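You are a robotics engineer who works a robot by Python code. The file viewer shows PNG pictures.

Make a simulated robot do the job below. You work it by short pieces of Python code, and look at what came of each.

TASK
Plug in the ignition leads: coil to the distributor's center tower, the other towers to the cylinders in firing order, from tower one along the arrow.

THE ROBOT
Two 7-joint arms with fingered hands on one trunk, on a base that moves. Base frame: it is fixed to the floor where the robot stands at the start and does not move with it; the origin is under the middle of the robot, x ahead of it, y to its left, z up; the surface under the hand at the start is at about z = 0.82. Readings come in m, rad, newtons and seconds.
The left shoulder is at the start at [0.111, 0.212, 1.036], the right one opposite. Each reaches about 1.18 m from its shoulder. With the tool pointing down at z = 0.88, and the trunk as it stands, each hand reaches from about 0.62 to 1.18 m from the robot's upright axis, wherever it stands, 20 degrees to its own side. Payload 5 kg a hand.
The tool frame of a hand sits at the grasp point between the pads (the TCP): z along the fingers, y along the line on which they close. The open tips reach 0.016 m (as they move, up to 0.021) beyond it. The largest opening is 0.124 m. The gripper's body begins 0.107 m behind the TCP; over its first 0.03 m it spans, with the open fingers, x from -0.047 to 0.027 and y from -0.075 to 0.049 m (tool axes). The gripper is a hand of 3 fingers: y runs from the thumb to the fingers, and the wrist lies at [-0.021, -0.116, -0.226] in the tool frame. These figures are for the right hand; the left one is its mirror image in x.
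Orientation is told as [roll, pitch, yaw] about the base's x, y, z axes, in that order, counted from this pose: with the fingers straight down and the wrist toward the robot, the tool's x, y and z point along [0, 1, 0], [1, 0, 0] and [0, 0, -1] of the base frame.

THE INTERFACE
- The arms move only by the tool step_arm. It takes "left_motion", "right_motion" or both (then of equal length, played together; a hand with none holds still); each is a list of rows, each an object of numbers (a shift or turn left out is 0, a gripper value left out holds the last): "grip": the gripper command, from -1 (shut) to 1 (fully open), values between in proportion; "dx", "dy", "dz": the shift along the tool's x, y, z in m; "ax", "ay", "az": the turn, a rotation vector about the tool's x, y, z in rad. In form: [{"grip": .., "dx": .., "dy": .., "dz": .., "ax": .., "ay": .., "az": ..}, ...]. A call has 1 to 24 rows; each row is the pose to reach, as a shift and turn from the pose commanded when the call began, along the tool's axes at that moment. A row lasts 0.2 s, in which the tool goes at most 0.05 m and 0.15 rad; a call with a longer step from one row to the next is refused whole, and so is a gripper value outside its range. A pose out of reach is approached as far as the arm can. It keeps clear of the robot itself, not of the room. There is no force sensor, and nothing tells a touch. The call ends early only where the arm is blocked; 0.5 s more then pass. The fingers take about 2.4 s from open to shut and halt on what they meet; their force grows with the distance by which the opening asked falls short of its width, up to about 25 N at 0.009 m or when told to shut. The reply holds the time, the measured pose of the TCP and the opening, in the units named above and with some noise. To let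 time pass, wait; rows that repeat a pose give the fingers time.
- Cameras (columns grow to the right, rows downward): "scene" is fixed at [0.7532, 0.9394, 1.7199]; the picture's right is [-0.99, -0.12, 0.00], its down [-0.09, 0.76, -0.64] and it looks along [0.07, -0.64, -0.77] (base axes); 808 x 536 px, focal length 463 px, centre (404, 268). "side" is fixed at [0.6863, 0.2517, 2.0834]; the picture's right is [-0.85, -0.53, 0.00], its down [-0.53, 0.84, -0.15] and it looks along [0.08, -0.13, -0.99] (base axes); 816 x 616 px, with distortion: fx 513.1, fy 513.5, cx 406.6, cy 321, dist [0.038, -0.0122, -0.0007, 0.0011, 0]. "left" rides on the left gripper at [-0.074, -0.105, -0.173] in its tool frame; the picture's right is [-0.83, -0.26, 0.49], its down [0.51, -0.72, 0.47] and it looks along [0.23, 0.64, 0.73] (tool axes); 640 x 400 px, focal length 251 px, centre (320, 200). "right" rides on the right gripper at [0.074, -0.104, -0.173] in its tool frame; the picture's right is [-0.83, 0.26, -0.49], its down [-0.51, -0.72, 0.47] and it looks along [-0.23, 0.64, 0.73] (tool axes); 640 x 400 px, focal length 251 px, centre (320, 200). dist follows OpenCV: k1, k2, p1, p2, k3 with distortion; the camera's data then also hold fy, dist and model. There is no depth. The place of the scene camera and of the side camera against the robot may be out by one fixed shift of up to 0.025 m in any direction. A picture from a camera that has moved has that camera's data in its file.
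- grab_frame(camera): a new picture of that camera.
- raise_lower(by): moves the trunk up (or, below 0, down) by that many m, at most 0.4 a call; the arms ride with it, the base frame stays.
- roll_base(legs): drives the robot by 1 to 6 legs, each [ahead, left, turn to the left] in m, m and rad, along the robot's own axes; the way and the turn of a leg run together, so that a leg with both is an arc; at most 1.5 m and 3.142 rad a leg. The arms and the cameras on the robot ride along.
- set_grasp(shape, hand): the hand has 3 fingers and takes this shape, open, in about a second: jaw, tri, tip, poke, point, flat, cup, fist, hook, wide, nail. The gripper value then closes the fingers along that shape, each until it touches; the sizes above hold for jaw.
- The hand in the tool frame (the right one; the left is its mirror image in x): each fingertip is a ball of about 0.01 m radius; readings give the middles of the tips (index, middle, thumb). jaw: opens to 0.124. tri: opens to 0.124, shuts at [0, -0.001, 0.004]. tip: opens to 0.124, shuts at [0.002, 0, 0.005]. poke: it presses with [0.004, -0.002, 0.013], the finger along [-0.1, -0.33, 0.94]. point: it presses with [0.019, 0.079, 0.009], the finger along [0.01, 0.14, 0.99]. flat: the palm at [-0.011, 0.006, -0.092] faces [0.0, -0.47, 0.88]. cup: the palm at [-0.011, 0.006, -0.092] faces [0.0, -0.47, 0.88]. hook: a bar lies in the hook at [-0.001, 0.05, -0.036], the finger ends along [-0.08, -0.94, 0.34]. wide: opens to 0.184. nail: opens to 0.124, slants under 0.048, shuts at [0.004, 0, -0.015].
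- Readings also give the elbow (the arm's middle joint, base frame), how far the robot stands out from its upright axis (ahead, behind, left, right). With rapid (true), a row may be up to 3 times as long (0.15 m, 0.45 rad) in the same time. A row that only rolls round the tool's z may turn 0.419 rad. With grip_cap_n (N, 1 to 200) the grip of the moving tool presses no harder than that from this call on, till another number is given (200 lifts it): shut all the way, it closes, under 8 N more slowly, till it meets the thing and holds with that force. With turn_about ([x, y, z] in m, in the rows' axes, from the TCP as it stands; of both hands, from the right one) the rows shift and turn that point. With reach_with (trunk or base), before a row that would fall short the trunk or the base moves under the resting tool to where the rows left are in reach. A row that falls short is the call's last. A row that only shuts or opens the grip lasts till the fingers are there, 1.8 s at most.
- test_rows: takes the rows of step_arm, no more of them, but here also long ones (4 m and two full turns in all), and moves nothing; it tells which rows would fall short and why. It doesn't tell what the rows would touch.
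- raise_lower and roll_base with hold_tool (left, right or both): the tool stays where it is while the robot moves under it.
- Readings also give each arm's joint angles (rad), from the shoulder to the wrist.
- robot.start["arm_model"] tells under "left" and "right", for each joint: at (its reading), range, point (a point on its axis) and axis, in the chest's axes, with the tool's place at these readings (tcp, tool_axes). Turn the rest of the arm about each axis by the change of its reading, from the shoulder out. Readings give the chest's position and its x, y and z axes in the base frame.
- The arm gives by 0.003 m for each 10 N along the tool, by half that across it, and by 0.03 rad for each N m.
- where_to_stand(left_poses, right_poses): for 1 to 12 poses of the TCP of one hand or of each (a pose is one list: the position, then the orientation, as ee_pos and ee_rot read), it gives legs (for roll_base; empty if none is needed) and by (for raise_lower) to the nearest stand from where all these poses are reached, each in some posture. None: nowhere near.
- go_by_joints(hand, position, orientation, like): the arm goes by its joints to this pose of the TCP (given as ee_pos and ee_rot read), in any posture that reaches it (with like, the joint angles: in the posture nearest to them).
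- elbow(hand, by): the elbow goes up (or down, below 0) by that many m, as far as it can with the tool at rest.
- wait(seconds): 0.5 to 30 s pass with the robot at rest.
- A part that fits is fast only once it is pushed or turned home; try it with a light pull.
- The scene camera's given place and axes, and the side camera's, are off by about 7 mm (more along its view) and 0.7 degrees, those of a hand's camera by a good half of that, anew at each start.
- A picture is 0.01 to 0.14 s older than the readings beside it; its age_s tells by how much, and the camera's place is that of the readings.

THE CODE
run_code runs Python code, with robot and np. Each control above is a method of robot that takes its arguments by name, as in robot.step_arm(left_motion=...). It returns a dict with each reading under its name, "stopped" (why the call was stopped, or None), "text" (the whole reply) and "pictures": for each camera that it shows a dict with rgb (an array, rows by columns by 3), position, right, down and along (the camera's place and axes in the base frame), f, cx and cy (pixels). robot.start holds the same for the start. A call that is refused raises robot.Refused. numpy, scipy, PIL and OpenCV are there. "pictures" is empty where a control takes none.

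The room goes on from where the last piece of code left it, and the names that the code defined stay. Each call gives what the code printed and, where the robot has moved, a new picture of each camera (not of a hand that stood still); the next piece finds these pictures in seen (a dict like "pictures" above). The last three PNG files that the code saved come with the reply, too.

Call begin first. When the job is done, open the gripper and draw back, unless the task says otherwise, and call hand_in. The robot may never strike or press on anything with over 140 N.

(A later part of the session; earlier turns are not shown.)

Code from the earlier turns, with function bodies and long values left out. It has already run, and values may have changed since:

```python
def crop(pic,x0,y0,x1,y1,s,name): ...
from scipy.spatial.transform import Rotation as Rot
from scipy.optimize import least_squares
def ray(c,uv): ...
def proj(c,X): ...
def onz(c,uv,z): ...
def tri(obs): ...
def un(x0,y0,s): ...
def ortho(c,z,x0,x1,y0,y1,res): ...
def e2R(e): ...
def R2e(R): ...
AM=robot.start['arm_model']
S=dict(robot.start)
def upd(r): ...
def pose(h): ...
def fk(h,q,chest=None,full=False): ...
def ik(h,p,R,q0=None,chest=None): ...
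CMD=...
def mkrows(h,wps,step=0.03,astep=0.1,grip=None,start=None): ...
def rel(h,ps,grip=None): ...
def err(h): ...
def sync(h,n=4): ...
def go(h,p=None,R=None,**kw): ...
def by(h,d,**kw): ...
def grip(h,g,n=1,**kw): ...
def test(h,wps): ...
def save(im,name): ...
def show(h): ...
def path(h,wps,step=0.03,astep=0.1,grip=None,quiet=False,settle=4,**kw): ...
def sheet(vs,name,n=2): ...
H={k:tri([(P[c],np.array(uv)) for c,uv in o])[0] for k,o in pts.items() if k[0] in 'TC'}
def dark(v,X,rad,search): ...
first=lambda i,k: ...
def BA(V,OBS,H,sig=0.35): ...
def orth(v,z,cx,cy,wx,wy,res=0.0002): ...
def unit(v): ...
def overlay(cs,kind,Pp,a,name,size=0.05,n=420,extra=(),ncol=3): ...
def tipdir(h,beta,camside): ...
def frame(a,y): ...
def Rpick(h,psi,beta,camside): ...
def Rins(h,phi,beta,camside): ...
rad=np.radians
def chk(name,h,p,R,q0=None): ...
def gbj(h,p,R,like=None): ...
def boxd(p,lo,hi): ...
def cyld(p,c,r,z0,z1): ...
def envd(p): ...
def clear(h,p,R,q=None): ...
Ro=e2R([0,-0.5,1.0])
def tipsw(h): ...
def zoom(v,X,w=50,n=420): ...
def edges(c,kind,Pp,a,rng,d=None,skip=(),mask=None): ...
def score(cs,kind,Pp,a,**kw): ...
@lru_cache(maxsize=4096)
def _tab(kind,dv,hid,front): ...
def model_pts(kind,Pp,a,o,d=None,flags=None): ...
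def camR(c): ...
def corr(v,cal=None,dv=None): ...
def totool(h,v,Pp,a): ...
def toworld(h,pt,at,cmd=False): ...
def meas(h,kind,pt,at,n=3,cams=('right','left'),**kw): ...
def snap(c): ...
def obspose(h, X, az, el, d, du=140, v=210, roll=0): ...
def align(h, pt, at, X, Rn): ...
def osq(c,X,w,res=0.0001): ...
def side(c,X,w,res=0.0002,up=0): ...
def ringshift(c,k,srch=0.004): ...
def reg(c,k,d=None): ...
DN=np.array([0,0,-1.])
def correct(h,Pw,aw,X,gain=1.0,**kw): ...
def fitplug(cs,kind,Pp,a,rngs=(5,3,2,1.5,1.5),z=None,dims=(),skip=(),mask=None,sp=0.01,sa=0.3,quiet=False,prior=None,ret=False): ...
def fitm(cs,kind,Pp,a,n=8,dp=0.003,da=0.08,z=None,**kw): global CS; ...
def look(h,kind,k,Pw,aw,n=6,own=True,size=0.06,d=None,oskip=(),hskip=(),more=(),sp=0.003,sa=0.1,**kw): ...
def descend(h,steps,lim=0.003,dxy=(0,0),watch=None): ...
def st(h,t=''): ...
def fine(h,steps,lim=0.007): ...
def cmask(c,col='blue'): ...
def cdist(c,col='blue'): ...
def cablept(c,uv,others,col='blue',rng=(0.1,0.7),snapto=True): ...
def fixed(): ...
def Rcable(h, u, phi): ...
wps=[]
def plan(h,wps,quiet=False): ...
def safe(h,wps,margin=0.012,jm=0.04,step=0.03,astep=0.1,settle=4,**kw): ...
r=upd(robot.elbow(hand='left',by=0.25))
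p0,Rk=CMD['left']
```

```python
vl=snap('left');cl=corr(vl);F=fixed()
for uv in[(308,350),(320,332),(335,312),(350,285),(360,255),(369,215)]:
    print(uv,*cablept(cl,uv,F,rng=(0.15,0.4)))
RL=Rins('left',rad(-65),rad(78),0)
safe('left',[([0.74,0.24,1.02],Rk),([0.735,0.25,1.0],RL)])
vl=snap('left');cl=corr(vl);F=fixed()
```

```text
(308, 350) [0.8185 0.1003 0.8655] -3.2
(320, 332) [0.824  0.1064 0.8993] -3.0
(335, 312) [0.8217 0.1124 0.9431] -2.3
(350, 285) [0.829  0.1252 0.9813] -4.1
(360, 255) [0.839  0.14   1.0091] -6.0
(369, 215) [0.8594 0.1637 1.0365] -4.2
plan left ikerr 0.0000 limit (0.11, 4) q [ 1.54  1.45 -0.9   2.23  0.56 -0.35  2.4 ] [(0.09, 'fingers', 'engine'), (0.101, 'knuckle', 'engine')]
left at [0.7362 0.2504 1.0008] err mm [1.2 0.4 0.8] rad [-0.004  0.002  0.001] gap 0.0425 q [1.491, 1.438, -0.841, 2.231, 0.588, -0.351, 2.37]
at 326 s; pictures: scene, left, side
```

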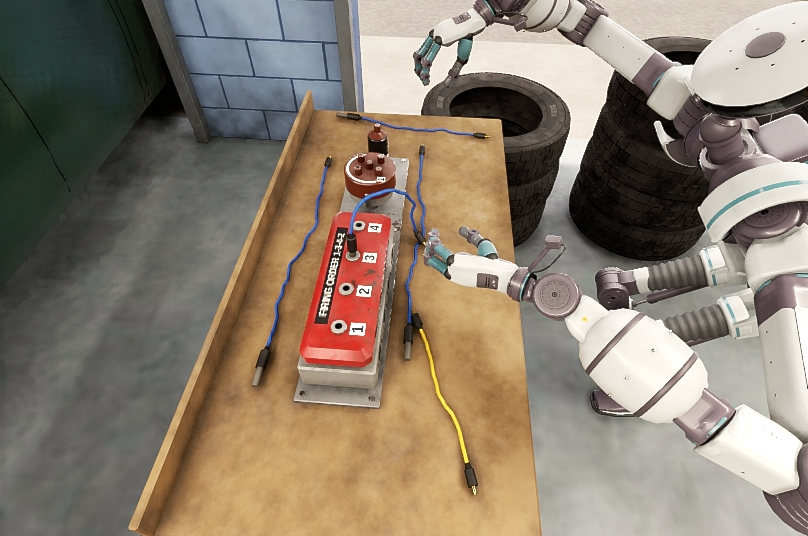

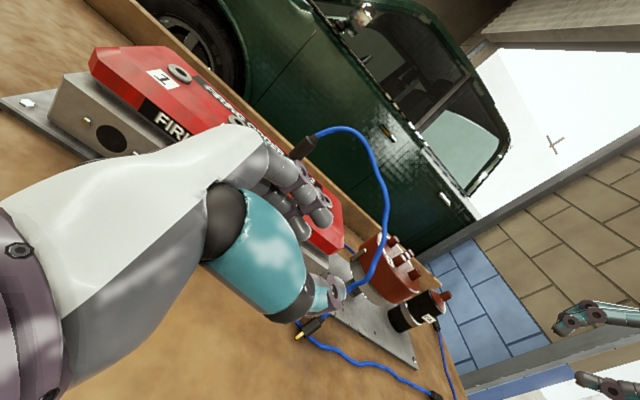

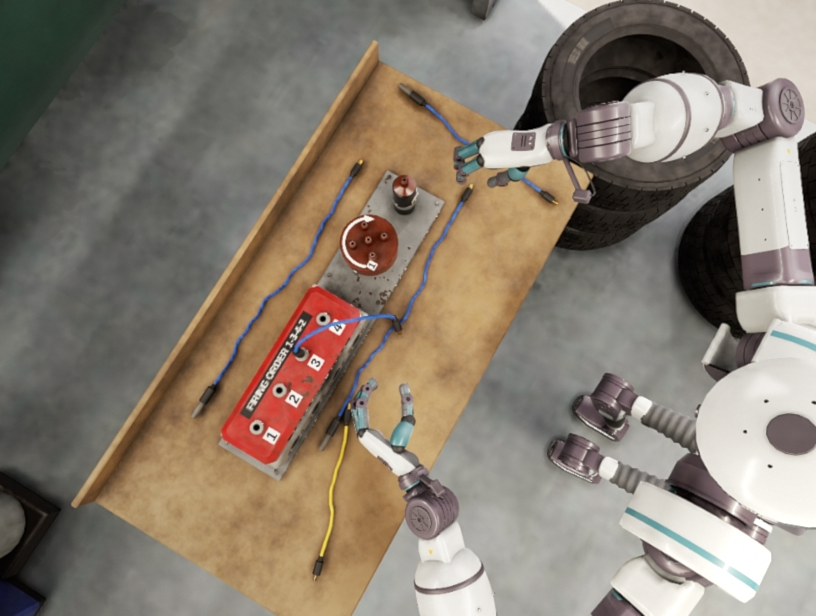

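```python
Cc=np.array([0.8225,0.1135,0.947]);Rc=Rcable('right',[0.08,0.27,0.96],rad(58))
ok=safe('right',[([0.76,-0.05,1.04],Rc),(Cc-Rc[:,2]*0.06,Rc)])
vr=snap('right');cr=corr(vr);vl=snap('left');cl=corr(vl);F=fixed()
X,s=cablept(cr,proj(cr,Cc)+[-8,-4],[cl]+F,rng=(0.2,0.35));print(proj(cr,Cc),X,s)
```

```text
plan right ikerr 0.0000 limit (0.19, 4) q [ 1.71  0.63 -1.11  2.18  0.06 -1.16  2.46] [(0.028, 'forearm', 'table'), (0.047, 'fingers', 'cap')]
right at [0.7912 0.0677 0.9649] err mm [0.4 2.5 1.7] rad [-0.002 -0.002  0.   ] gap 0.0429 q [1.728, 0.637, -1.138, 2.171, 0.063, -1.157, 2.484]
[300.1891 276.2027] [0.8198 0.1157 0.957 ] -8.0
at 333 s; pictures: scene, right, side
```

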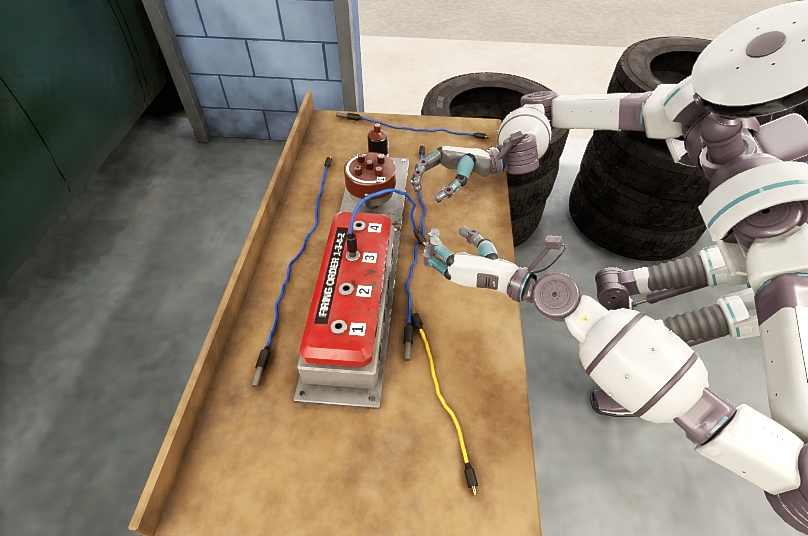

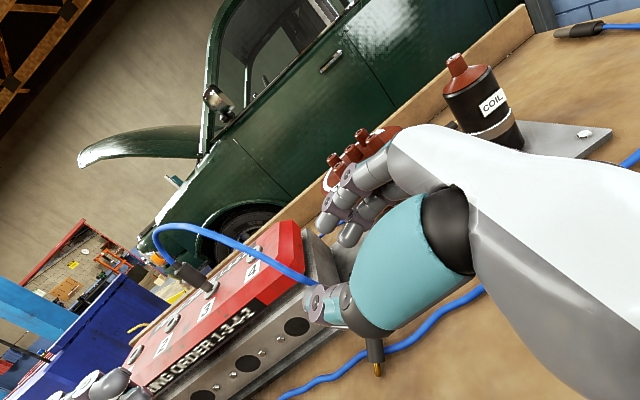

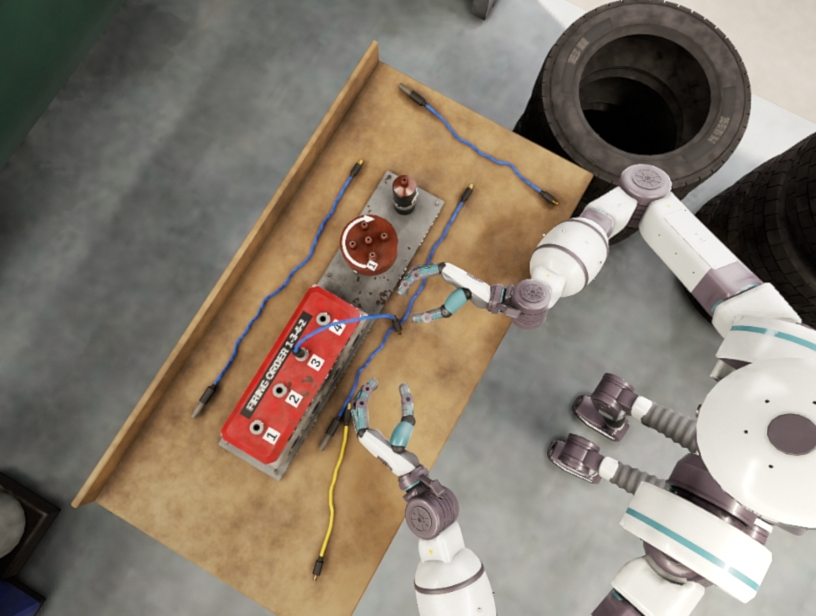

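```python
X=X-np.array([0.0005,0.002,0.008])
if safe('right',[(X-Rc[:,2]*0.002,Rc)],margin=0.008,step=0.015):
    grip('right',-1,3,grip_cap_n=6)
    safe('right',[([0.80,0.12,1.0],Rc),([0.80,0.13,1.09],Rc)],step=0.015)
    upd(robot.wait(seconds=2))
    vl=snap('left');crop(vl,300,140,480,340,4,'a.png')
```

```text
plan right ikerr 0.0000 limit (0.4, 4) q [ 1.73  0.53 -1.17  2.06  0.02 -1.15  2.49] [(0.006, 'forearm', 'table'), (0.034, 'tips', 'engine')]
NOT MOVED every row is in reach
right fingertips at the last pose, as now bent (base frame): [[0.848, 0.104, 0.963], [0.846, 0.097, 0.939], [0.793, 0.134, 0.947]]
at 333 s; pictures: scene, side
```

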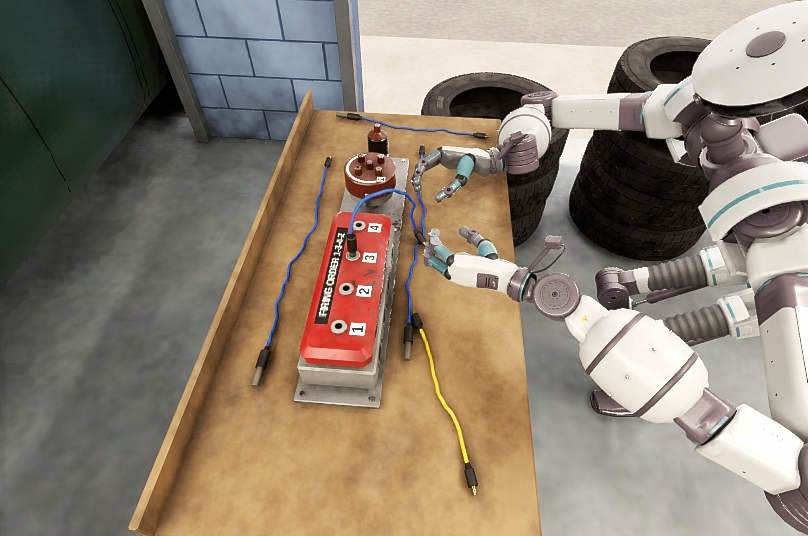

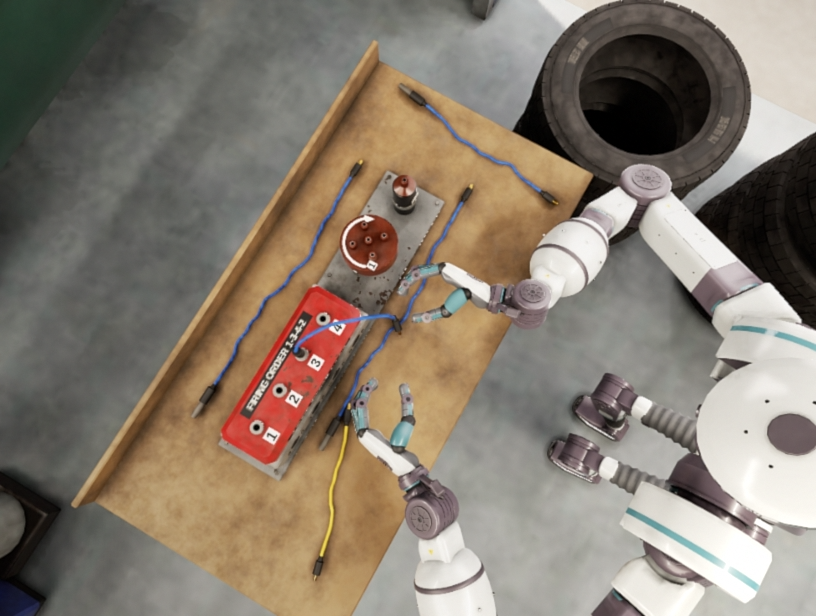

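```python
def elb(h,dz):
    r=upd(robot.elbow(hand=h,by=dz));print('elbow',r['stopped'],S[h+'_elbow'],S[h+'_joint angles'],np.round(err(h)[0]*1000,1))
elb('right',0.07)
if safe('right',[(X-Rc[:,2]*0.002,Rc)],margin=0.008,step=0.015):
    grip('right',-1,3,grip_cap_n=6)
    safe('right',[([0.80,0.12,1.0],Rc),([0.80,0.13,1.09],Rc)],step=0.015)
    upd(robot.wait(seconds=2))
    vl=snap('left');crop(vl,300,140,480,340,4,'a.png')
```

```text
elbow None [0.4826, -0.4871, 0.9409] [1.922, 0.689, -1.36, 2.171, 0.061, -1.147, 2.676] [0.5 2.3 1.6]
plan right ikerr 0.0000 limit (0.32, 7) q [ 1.92  0.58 -1.38  2.06  0.03 -1.14  2.68] [(0.034, 'tips', 'engine'), (0.035, 'fingers', 'cap')]
right at [0.8195 0.1123 0.9501] err mm [1.2 0.2 0.6] rad [-0.002 -0.002  0.   ] gap 0.0429 q [1.873, 0.569, -1.326, 2.056, 0.024, -1.14, 2.632]
right gap 0.0 [[0.0138, 0.0081, 0.0055], [-0.0123, 0.0106, 0.0069], [-0.0001, -0.0138, 0.0053]] None
plan right ikerr 0.0000 limit (0.41, 4) q [ 2.06  0.51 -1.23  2.09  0.28 -1.29  2.54] [(0.042, 'forearm', 'table'), (0.046, 'tips', 'engine')]
right at [0.7995 0.129  1.092 ] err mm [-0.5 -1.   2. ] rad [-0.003 -0.001 -0.002] gap 0.0 q [2.061, 0.513, -1.218, 2.086, 0.279, -1.288, 2.534]
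at 345 s; pictures: scene, right, side, a.png
```

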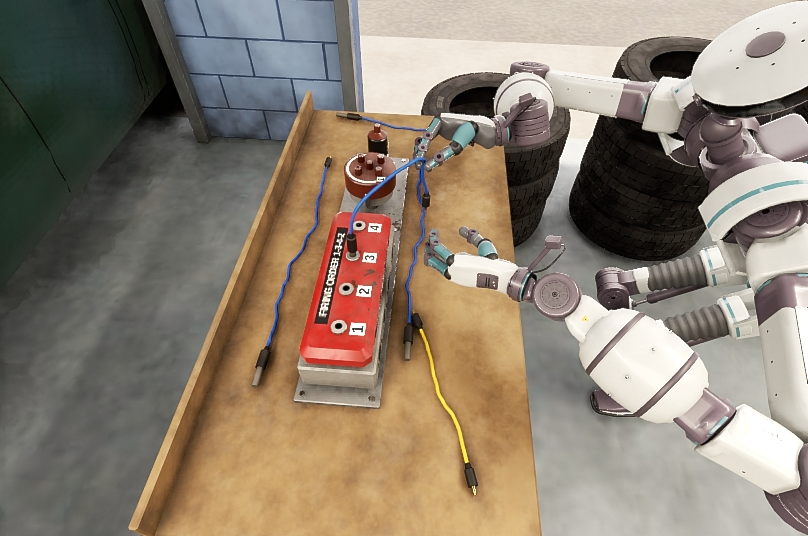

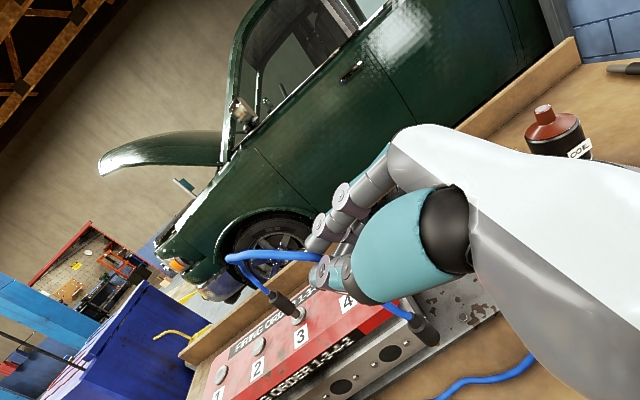

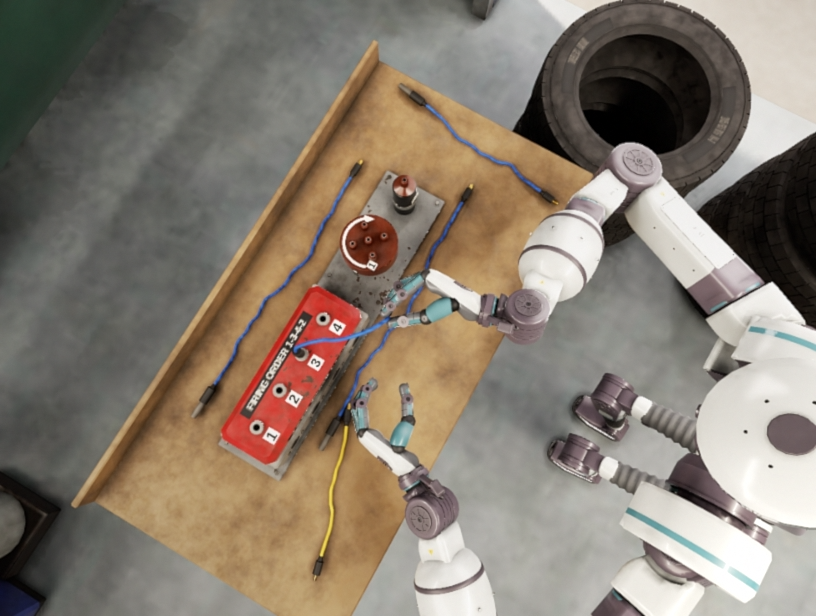

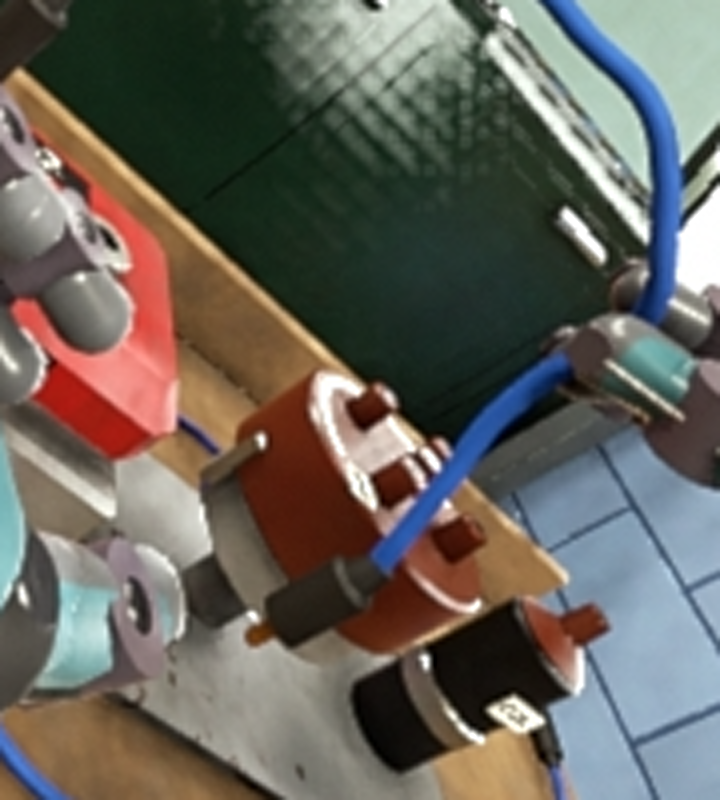

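```python
vr=snap('right');vl=snap('left');cr,cl=corr(vr),corr(vl)
Xb,e=tri([(cl,np.array([394.1,281.6])),(cr,np.array([412,318.]))]);print(Xb,e)
Pw,aw=fitm([cl,dict(cr,free=0.0015)],'pin',Xb+[0,0,-0.04],DN,n=8,dp=0.002)
def grasp_pose(h,Pw,aw,s,phi,beta,zt=0.003):
    Rn=Rins(h,phi,beta,0);at=tipdir(h,beta,0)
    ax=np.cross(DN,aw);R=Rot.from_rotvec(unit(ax)*np.arcsin(np.linalg.norm(ax))).as_matrix()@Rn
    return Pw-aw*s-R@np.array([0,0,zt]),R
pg,Rg=grasp_pose('left',Pw,aw,0.021,rad(-65),rad(78));print(pg)
safe('left',[(pg-Rg[:,2]*0.05,Rg)],step=0.015)
vr=snap('right');vl=snap('left');cr,cl=corr(vr),corr(vl)
Pw,aw=fitm([cl,dict(cr,free=0.0015)],'pin',Pw,aw,n=4,dp=0.002)
overlay(CS,'pin',Pw,aw,'a.png',0.06,n=450)
```

```text
[0.793  0.1143 0.9939] [array([-0. ,  0.1]), array([-0.2, -0.1])]
score 61.0 pin P [0.794  0.114  0.9562] a [-0.0066 -0.0073 -1.    ] sd mm [1.1 1.1 0.9] [0.011 0.01  0.01 ] off [[-0.4, -0.8, -0.6]]
[0.7929 0.1168 0.9778]
plan left ikerr 0.0000 limit (0.29, 4) q [ 1.56  1.18 -0.88  2.21  0.49 -0.57  2.37] [(0.054, 'fingers', 'engine'), (0.064, 'knuckle', 'engine')]
left at [0.7717 0.1619 0.9868] err mm [-0.6  0.7 -1.2] rad [-0.004 -0.007  0.001] gap 0.0425 q [1.553, 1.183, -0.881, 2.211, 0.475, -0.56, 2.381]
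score 45.3 pin P [0.7925 0.1132 0.9552] a [-0.0071 -0.0194 -0.9998] sd mm [1.2 1.  0.9] [0.015 0.013 0.01 ] off [[-2.0, -1.6, -1.6]]
at 347 s; pictures: scene, left, side, a.png
```

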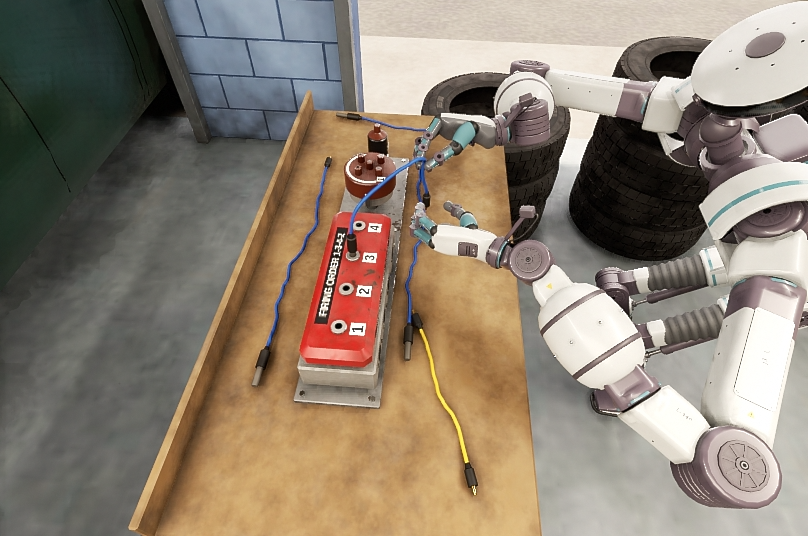

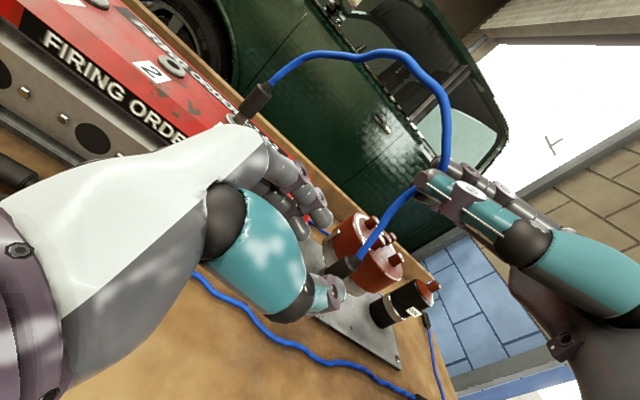

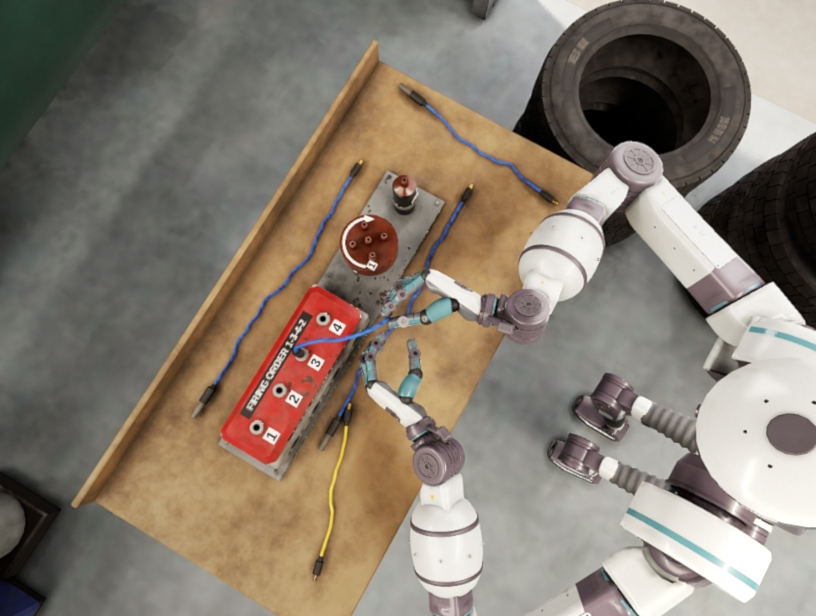

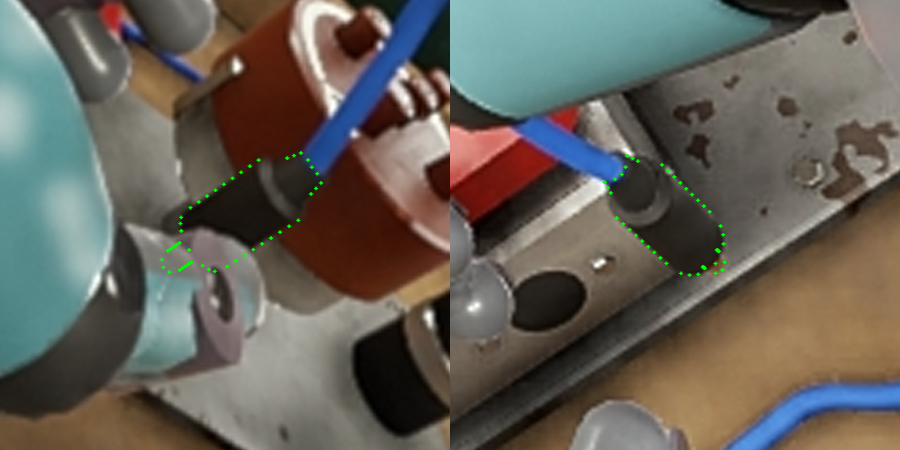

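```python
Pw=(Pw+np.array([0.794,0.114,0.9562]))/2
pg,Rg=grasp_pose('left',Pw,DN,0.021,rad(-65),rad(78))
safe('left',[(pg,Rg)],step=0.012)
grip('left',-0.55,2)
vr=snap('right');vl=snap('left');cr,cl=corr(vr),corr(vl)
Pw,aw=fitm([cl,dict(cr,free=0.0015)],'pin',Pw,aw,n=4,dp=0.001,sp=0.002,sa=0.03,skip=('shaft','tip'))
print(totool('left',vl,Pw-aw*0.021,aw))
overlay(CS,'pin',Pw,aw,'a.png',0.06,n=450,extra=list(tipsw('left')))
```

```text
code13:6: RuntimeWarning: invalid value encountered in divide
  def unit(v):v=np.array(v,float);return v/np.linalg.norm(v)
numpy/linalg/_linalg.py:2431: RuntimeWarning: invalid value encountered in det
  r = _umath_linalg.det(a, signature=signature)
Traceback (most recent call last):
  File "code56", line 4, in <module>
    safe('left',[(pg,Rg)],step=0.012)
    ~~~~^^^^^^^^^^^^^^^^^^^^^^^^^^^^^
  File "code49", line 14, in safe
    d,bad,lm=plan(h,wps)
             ~~~~^^^^^^^
  File "code49", line 3, in plan
    rows=mkrows(h,wps,0.03,0.12);q=np.array(S[h+'_joint angles']);worst={};bad=0;rg=np.array(AM[h]['range']);lm=(9,0)
  File "code5", line 8, in mkrows
    rv=Rot.from_matrix(Rp.T@R).as_rotvec()
       ~~~~~~~~~~~~~~~^^^^^^^^
numpy.linalg.LinAlgError: SVD did not converge
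at 347 s; pictures: none, as the robot has not moved
```

```python
def unit(v):v=np.array(v,float);return v/max(np.linalg.norm(v),1e-12)
pg,Rg=grasp_pose('left',Pw,DN,0.021,rad(-65),rad(78))
safe('left',[(pg,Rg)],step=0.012)
grip('left',-0.55,2)
vr=snap('right');vl=snap('left');cr,cl=corr(vr),corr(vl)
Pw,aw=fitm([cl,dict(cr,free=0.0015)],'pin',Pw,aw,n=4,dp=0.001,sp=0.002,sa=0.03,skip=('shaft','tip'))
print(totool('left',vl,Pw-aw*0.021,aw))
overlay(CS,'pin',Pw,aw,'a.png',0.06,n=450,extra=list(tipsw('left')))
```

```text
plan left ikerr 0.0000 limit (0.32, 4) q [ 1.58  1.06 -0.91  2.18  0.42 -0.65  2.36] [(0.033, 'fingers', 'engine'), (0.044, 'knuckle', 'engine')]
left at [0.792  0.1167 0.9739] err mm [ 0.   0.4 -3.4] rad [-0.003  0.002 -0.001] gap 0.0425 q [1.562, 1.052, -0.902, 2.176, 0.417, -0.642, 2.361]
left gap 0.0283 [[-0.0116, 0.0216, 0.0055], [0.0125, 0.023, 0.0037], [-0.0002, -0.0227, 0.0044]] None
score 33.1 pin P [0.7951 0.1144 0.9563] a [ 0.0068 -0.0126 -0.9999] sd mm [1.  0.7 0.9] [0.019 0.013 0.01 ] off [[-0.1, -0.6, -0.5]]
(array([-0.004 ,  0.0018,  0.0025]), array([0.9754, 0.0038, 0.2202]))
at 351 s; pictures: scene, left, side, a.png
```

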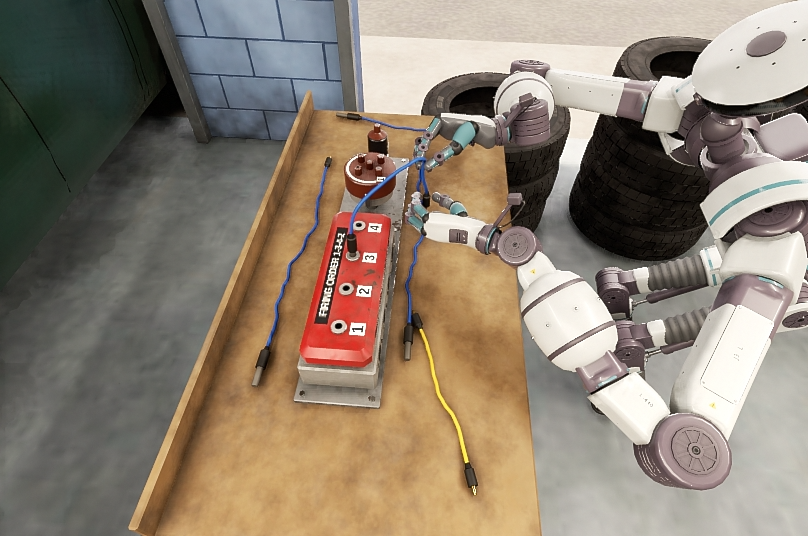

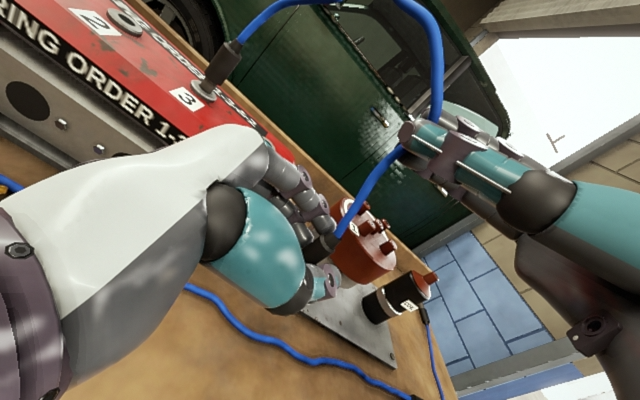

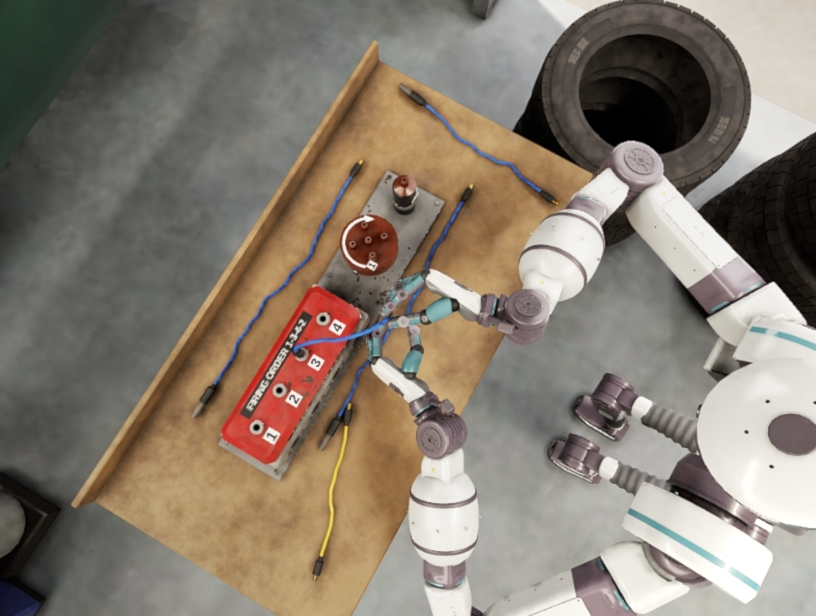

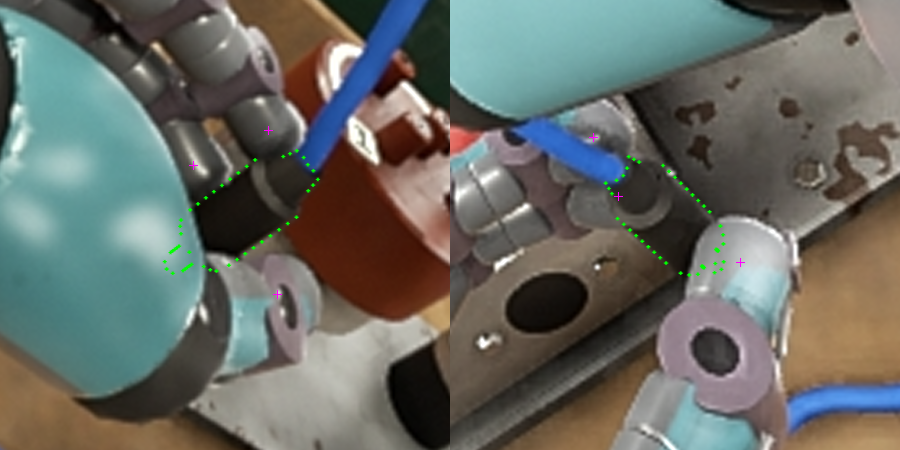

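```python
by('left',Rg@np.array([-0.002,0.001,0.0]))
grip('left',-1,3,grip_cap_n=8)
grip('left',-1,3,grip_cap_n=20)
v1=snap('right');v2=snap('left')
if S['left_finger_gap']>0.008:
    grip('right',-0.3,3)
    safe('right',[(CMD['right'][0]-Rc[:,2]*0.07,Rc)],step=0.02)
    print(S['left_fingertips'])
    p,R=obspose('right',Pw,rad(-85),rad(25),0.25,roll=0.1);print(p,R2e(R));plan('right',[(p,R)])
save(np.hstack([zoom(v,Pw+[0,0,0.02],45,450) for v in(v1,v2)]),'a.png')
```

```text
left at [0.7928 0.1168 0.9782] err mm [-0.3  0.5 -1.1] rad [-0.003  0.002 -0.001] gap 0.0289 q [1.569, 1.054, -0.902, 2.175, 0.428, -0.642, 2.356]
left gap 0.0141 [[-0.0116, 0.0158, 0.005], [0.0122, 0.0174, 0.0052], [-0.0005, -0.0172, 0.0032]] None
left gap 0.0127 [[-0.012, 0.0154, 0.0053], [0.0127, 0.0161, 0.0052], [-0.0006, -0.0163, 0.0035]] None
right gap 0.041 [[0.0121, 0.0315, 0.0048], [-0.0107, 0.0306, 0.0047], [-0.0007, -0.0342, 0.0038]] None
plan right ikerr 0.0000 limit (0.29, 4) q [ 2.08  0.64 -1.18  2.22  0.35 -1.3   2.54] [(0.102, 'forearm', 'table'), (0.144, 'fingers', 'towers')]
right at [0.761  0.0736 1.11  ] err mm [-2.  -0.   1.1] rad [-0.001 -0.001  0.   ] gap 0.041 q [2.072, 0.639, -1.173, 2.224, 0.354, -1.312, 2.529]
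[[-0.0118, 0.0153, 0.0053], [0.0127, 0.0161, 0.0052], [-0.0005, -0.0163, 0.0027]]
[0.9112 0.0689 0.9952] [ 0.0134 -0.6959  1.4379]
plan right ikerr 0.0000 limit (0.38, 4) q [ 2.41  0.5  -1.81  1.2  -0.04  0.78  1.7 ] [(0.004, 'thumb', 'towers'), (0.018, 'tips', 'cap')]
at 358 s; pictures: scene, right, left, side, a.png
```

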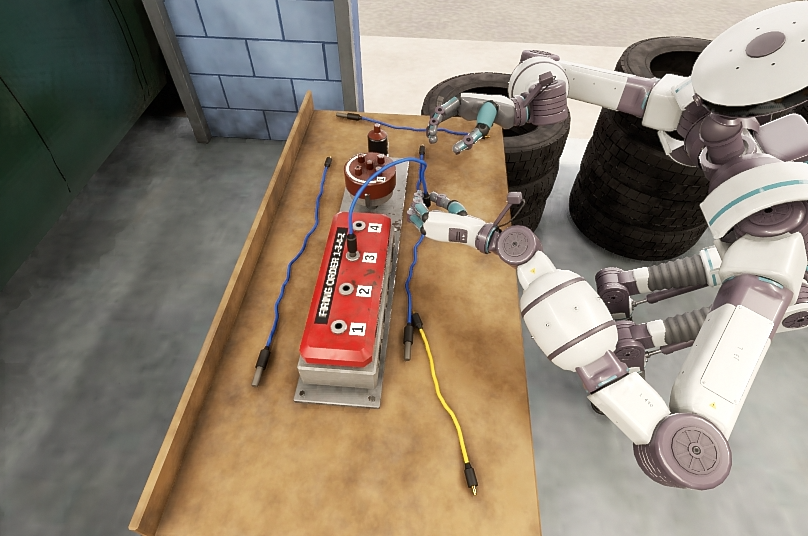

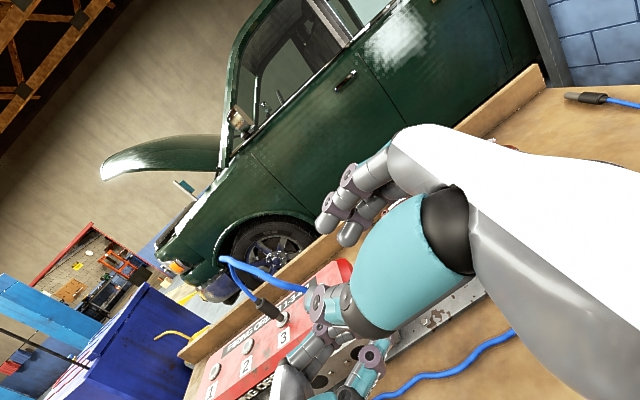

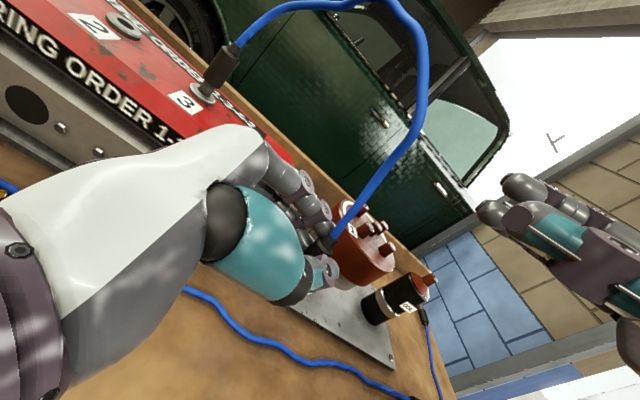

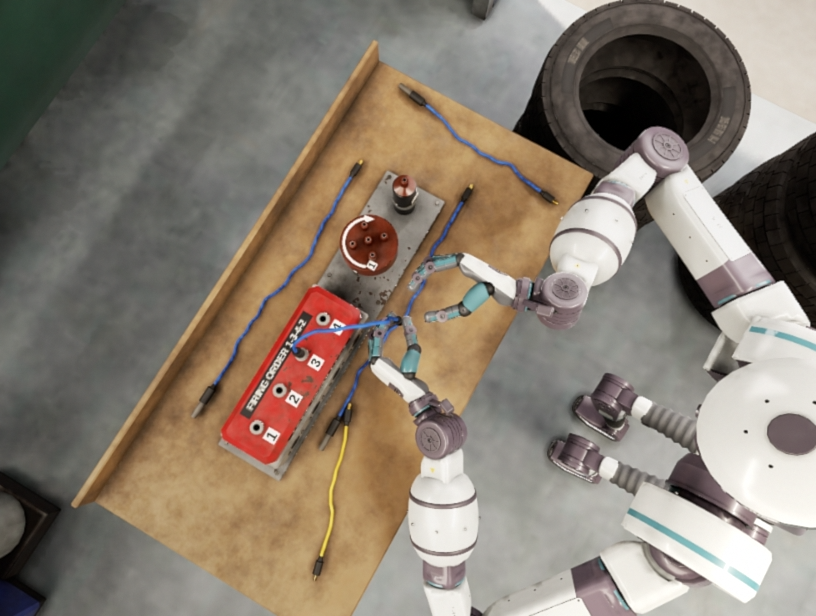

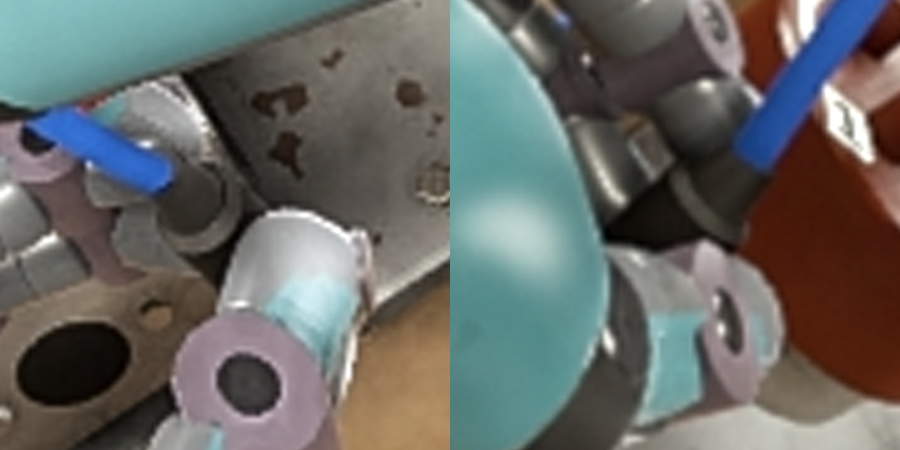

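```python
def bestobs(h,X,az,el,d,rolls=(-0.4,-0.2,0,0.2,0.4),via=[]):
    for ro in rolls:
        p,R=obspose(h,X,rad(az),rad(el),d,roll=ro);print(az,ro,np.round(p,3),np.round(R2e(R),2),end=' ');plan(h,via+[(p,R)])
bestobs('right',H['T2']+[0,0,0.01],-85,27,0.24,via=[(np.array([0.85,-0.15,1.12]),Ro)])
bestobs('right',H['T2']+[0,0,0.01],-135,27,0.24,rolls=(-0.2,0.1),via=[(np.array([0.85,-0.15,1.12]),Ro)])
```

```text
-85 -0.4 [1.063 0.011 1.073] [-0.55 -0.63  2.02] plan right ikerr 0.0311 limit (0.12, 4) q [ 2.31  0.08 -1.01  0.16  2.38 -1.49 -1.86] [(0.091, 'tips', 'towers'), (0.093, 'camera', 'coil')]
-85 -0.2 [1.075 0.003 1.055] [-0.34 -0.67  1.79] plan right ikerr 0.0357 limit (0.12, 4) q [ 2.3   0.09 -1.06  0.16  2.41 -1.43 -1.69] [(0.082, 'tips', 'towers'), (0.093, 'camera', 'coil')]
-85 0 [ 1.083 -0.006  1.036] [-0.11 -0.68  1.56] plan right ikerr 0.0381 limit (0.12, 4) q [ 2.29  0.09 -1.09  0.16  2.4  -1.38 -1.51] [(0.073, 'tips', 'towers'), (0.086, 'thumb', 'coil')]
-85 0.2 [ 1.086 -0.016  1.016] [ 0.11 -0.64  1.33] plan right ikerr 0.0382 limit (0.12, 4) q [ 2.27  0.1  -1.12  0.16  2.39 -1.34 -1.33] [(0.064, 'tips', 'towers'), (0.075, 'thumb', 'coil')]
-85 0.4 [ 1.084 -0.027  0.996] [ 0.31 -0.56  1.13] plan right ikerr 0.0360 limit (0.12, 4) q [ 2.26  0.11 -1.16  0.16  2.39 -1.32 -1.15] [(0.053, 'tips', 'cap'), (0.061, 'thumb', 'coil')]
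-135 -0.2 [ 1.021 -0.071  1.055] [-0.34 -0.67  0.92] plan right ikerr 0.0000 limit (0.35, 4) q [ 2.28  0.69 -1.43  1.44  1.33 -0.41 -0.01] [(0.072, 'thumb', 'coil'), (0.078, 'tips', 'towers')]
-135 0.1 [ 1.016 -0.087  1.026] [ 0.   -0.66  0.57] plan right ikerr 0.0000 limit (0.35, 4) q [ 2.25  0.72 -1.43  1.46  1.18 -0.45  0.4 ] [(0.042, 'thumb', 'coil'), (0.058, 'thumbbase', 'coil')]
at 358 s; pictures: none, as the robot has not moved
```

```python
p,R=obspose('right',H['T2']+[0,0,0.01],rad(-104),rad(27),0.24,roll=0.15)
ok=safe('right',[([0.85,-0.15,1.12],Ro),(p,R)])
pt,at=np.array([0.019,0,0.0075]),tipdir('left',rad(78),0)
Rn=Rins('left',rad(-50),rad(78),0)
pa,Ra=align('left',pt,at,H['T2']+[0,0,0.029],Rn)
if ok and safe('left',[([0.80,0.115,1.045],Rg),([0.89,0.07,1.05],Ra),(pa+[0,0,0.01],Ra),(pa,Ra)],step=0.015):
    Pw,aw,cs=look('left','pin','T2',*toworld('left',pt,at),sp=0.003,hskip=('shaft','tip','rim'))
    save(osq(cs[0],H['T2'],0.016),'b.png')
```

```text
plan right ikerr 0.0000 limit (0.35, 4) q [ 2.16  0.39 -1.11  0.75  2.22 -0.94 -0.99] [(0.064, 'thumb', 'coil'), (0.067, 'tips', 'cap')]
right at [ 1.0664 -0.0454  1.021 ] err mm [-0.3  4.1 -0.2] rad [-0.001 -0.003 -0.001] gap 0.0411 q [2.164, 0.384, -1.171, 0.737, 2.29, -0.922, -1.023]
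plan left ikerr 0.0000 limit (0.36, 4) q [ 1.78  0.6  -0.98  1.78  0.22 -0.95  2.39] [(0.021, 'forearm', 'table'), (0.033, 'tips', 'towers')]
left at [0.9678 0.0275 1.0287] err mm [ 0.5  0.9 -0.5] rad [-0.001 -0.002 -0.005] gap 0.0126 q [1.773, 0.597, -0.967, 1.778, 0.22, -0.946, 2.384]
reg right T2 [ 0.2 -3.2  0. ]
score 37.1 pin P [0.9668 0.0251 1.0088] a [-0.1025 -0.0486 -0.9935] sd mm [0.3 1.  0.4] [0.01 0.02 0.01] off [[0.3, 0.6, 0.7]]
tip-hole mm [-4.1  0.3 13.8] face [-2.6  1.1 28.7] tool [ 0.0193 -0.0023  0.0054] [ 0.9779 -0.1109  0.1774]
at 372 s; pictures: scene, right, left, side, a.png, b.png
```

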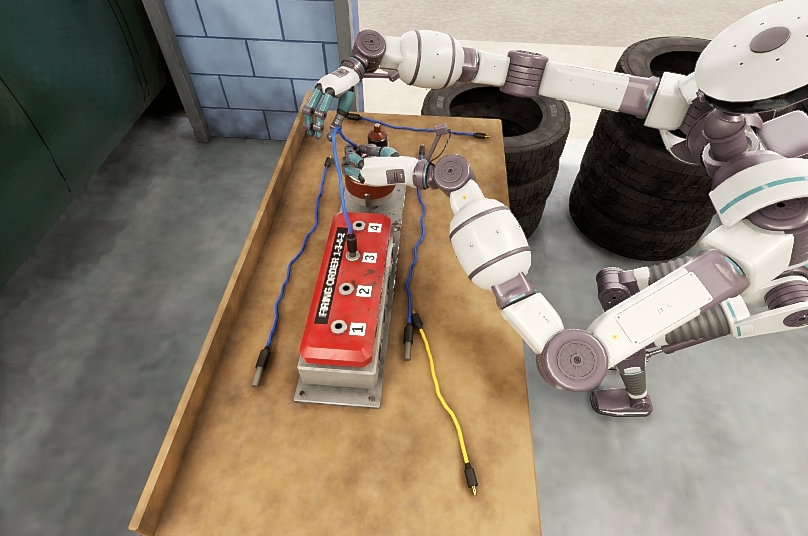

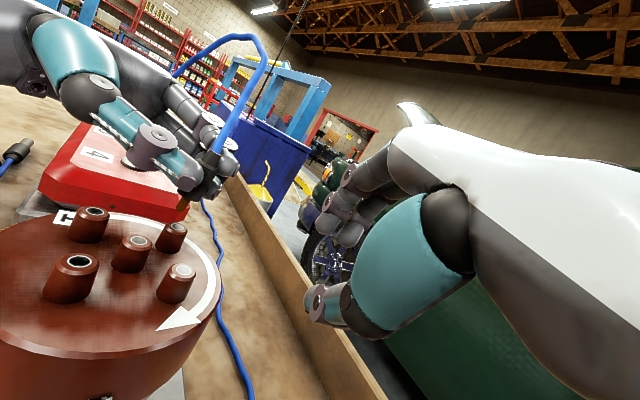

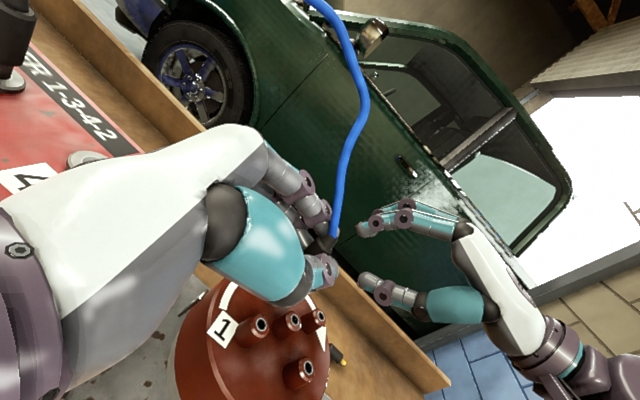

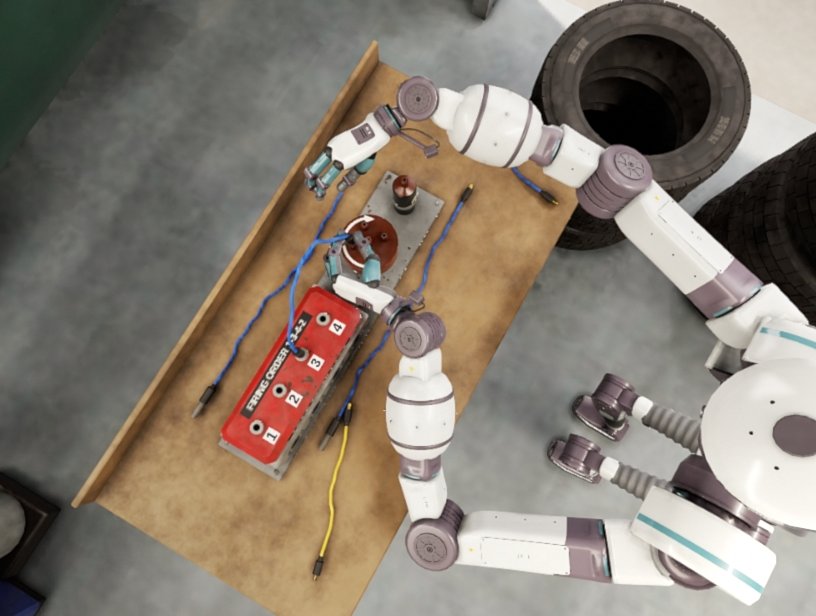

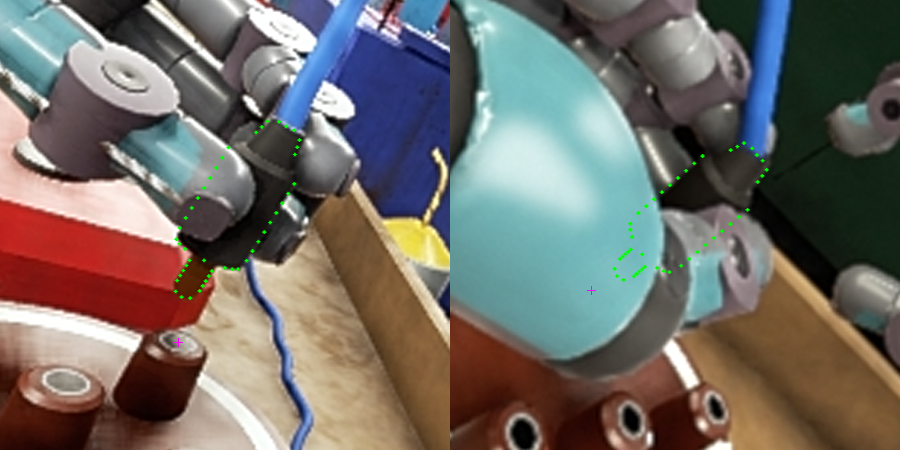

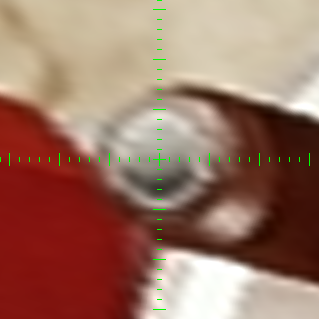

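```python
def regm(c,ks,quiet=False,srch=0.005):
    c0=c
    for it in range(2):
        obs=[(k,proj(c,H[k]+ringshift(c,k,srch if it==0 else 0.002))) for k in ks]
        def mk(x):
            c2=dict(c0);Rr=Rot.from_rotvec(x[3:]).as_matrix();c2['position']=c0['position']+x[:3]
            for n in('right','down','along'):c2[n]=Rr@c0[n]
            return c2
        f=lambda x:np.r_[np.concatenate([(proj(mk(x),H[k])-uv)/0.25 for k,uv in obs]),x[:3]/0.0015,x[3:]/0.004]
        s=least_squares(f,np.zeros(6),loss='soft_l1',f_scale=2,x_scale=1e-3);c=mk(s.x)
    if not quiet:print('regm',c['cam'],np.round(s.x*1000,1),'res px',np.round(s.fun[:-6]*0.25,1))
    return c
TW=['T1','T2','T3','T4','TC']
cA=regm(corr(snap('right')),TW);pA=CMD['right']
p,R=obspose('right',H['T2']+[0,0,0.01],rad(-150),rad(24),0.25,roll=0.0);pB=(p,R)
safe('right',[((pA[0]+p)/2+[0,-0.01,0.02],Ro),(p,R)])
cB=regm(corr(snap('right')),TW)
cO=dict(regm(corr(snap('left')),['T1','T3','T4','TC']),skip=('shaft','tip','rim'))
Pw,aw=fitm([cA,cB,cO],'pin',Pw,aw,n=6,dp=0.001,da=0.03,sp=0.003,sa=0.1)
print('tip-hole',(Pw+aw*0.015-H['T2'])*1000)
overlay(CS,'pin',Pw,aw,'a.png',0.05,n=450,extra=[H[k] for k in TW])
```

```text
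regm right [-1.6  3.7 -1.2  2.  -5.3 -2.9] res px [-0.   0.   0.7  0.  -3.6 -2.6 -0.1  0.2  0.3  0.2]
plan right ikerr 0.0000 limit (0.59, 1) q [ 2.14  0.76 -1.3   1.7   0.55 -0.72  0.9 ] [(0.05, 'thumb', 'coil'), (0.058, 'tips', 'coil')]
right at [ 0.9786 -0.097   1.0373] err mm [-1.1  0.1 -0.7] rad [ 0.001  0.002 -0.003] gap 0.0411 q [2.283, 0.778, -1.503, 1.702, 0.527, -0.66, 1.054]
regm right [ 0.3  0.8 -0.7  0.2 -0.   0. ] res px [ 0.   0.1 -0.  -0.1  0.   0.  -0.1 -0.1  0.   0.1]
regm left [-0.7  1.7  0.9  0.5  0.4 -0. ] res px [-0.1 -0.1 -0.   0.   0.2  0.1 -0.   0. ]
score 59.2 pin P [0.9665 0.0253 1.0082] a [-0.1132 -0.0759 -0.9907] sd mm [0.2 0.2 0.2] [0.009 0.009 0.01 ] off []
tip-hole [-4.6366  0.1312 13.3592]
at 375 s; pictures: scene, right, side, a.png
```

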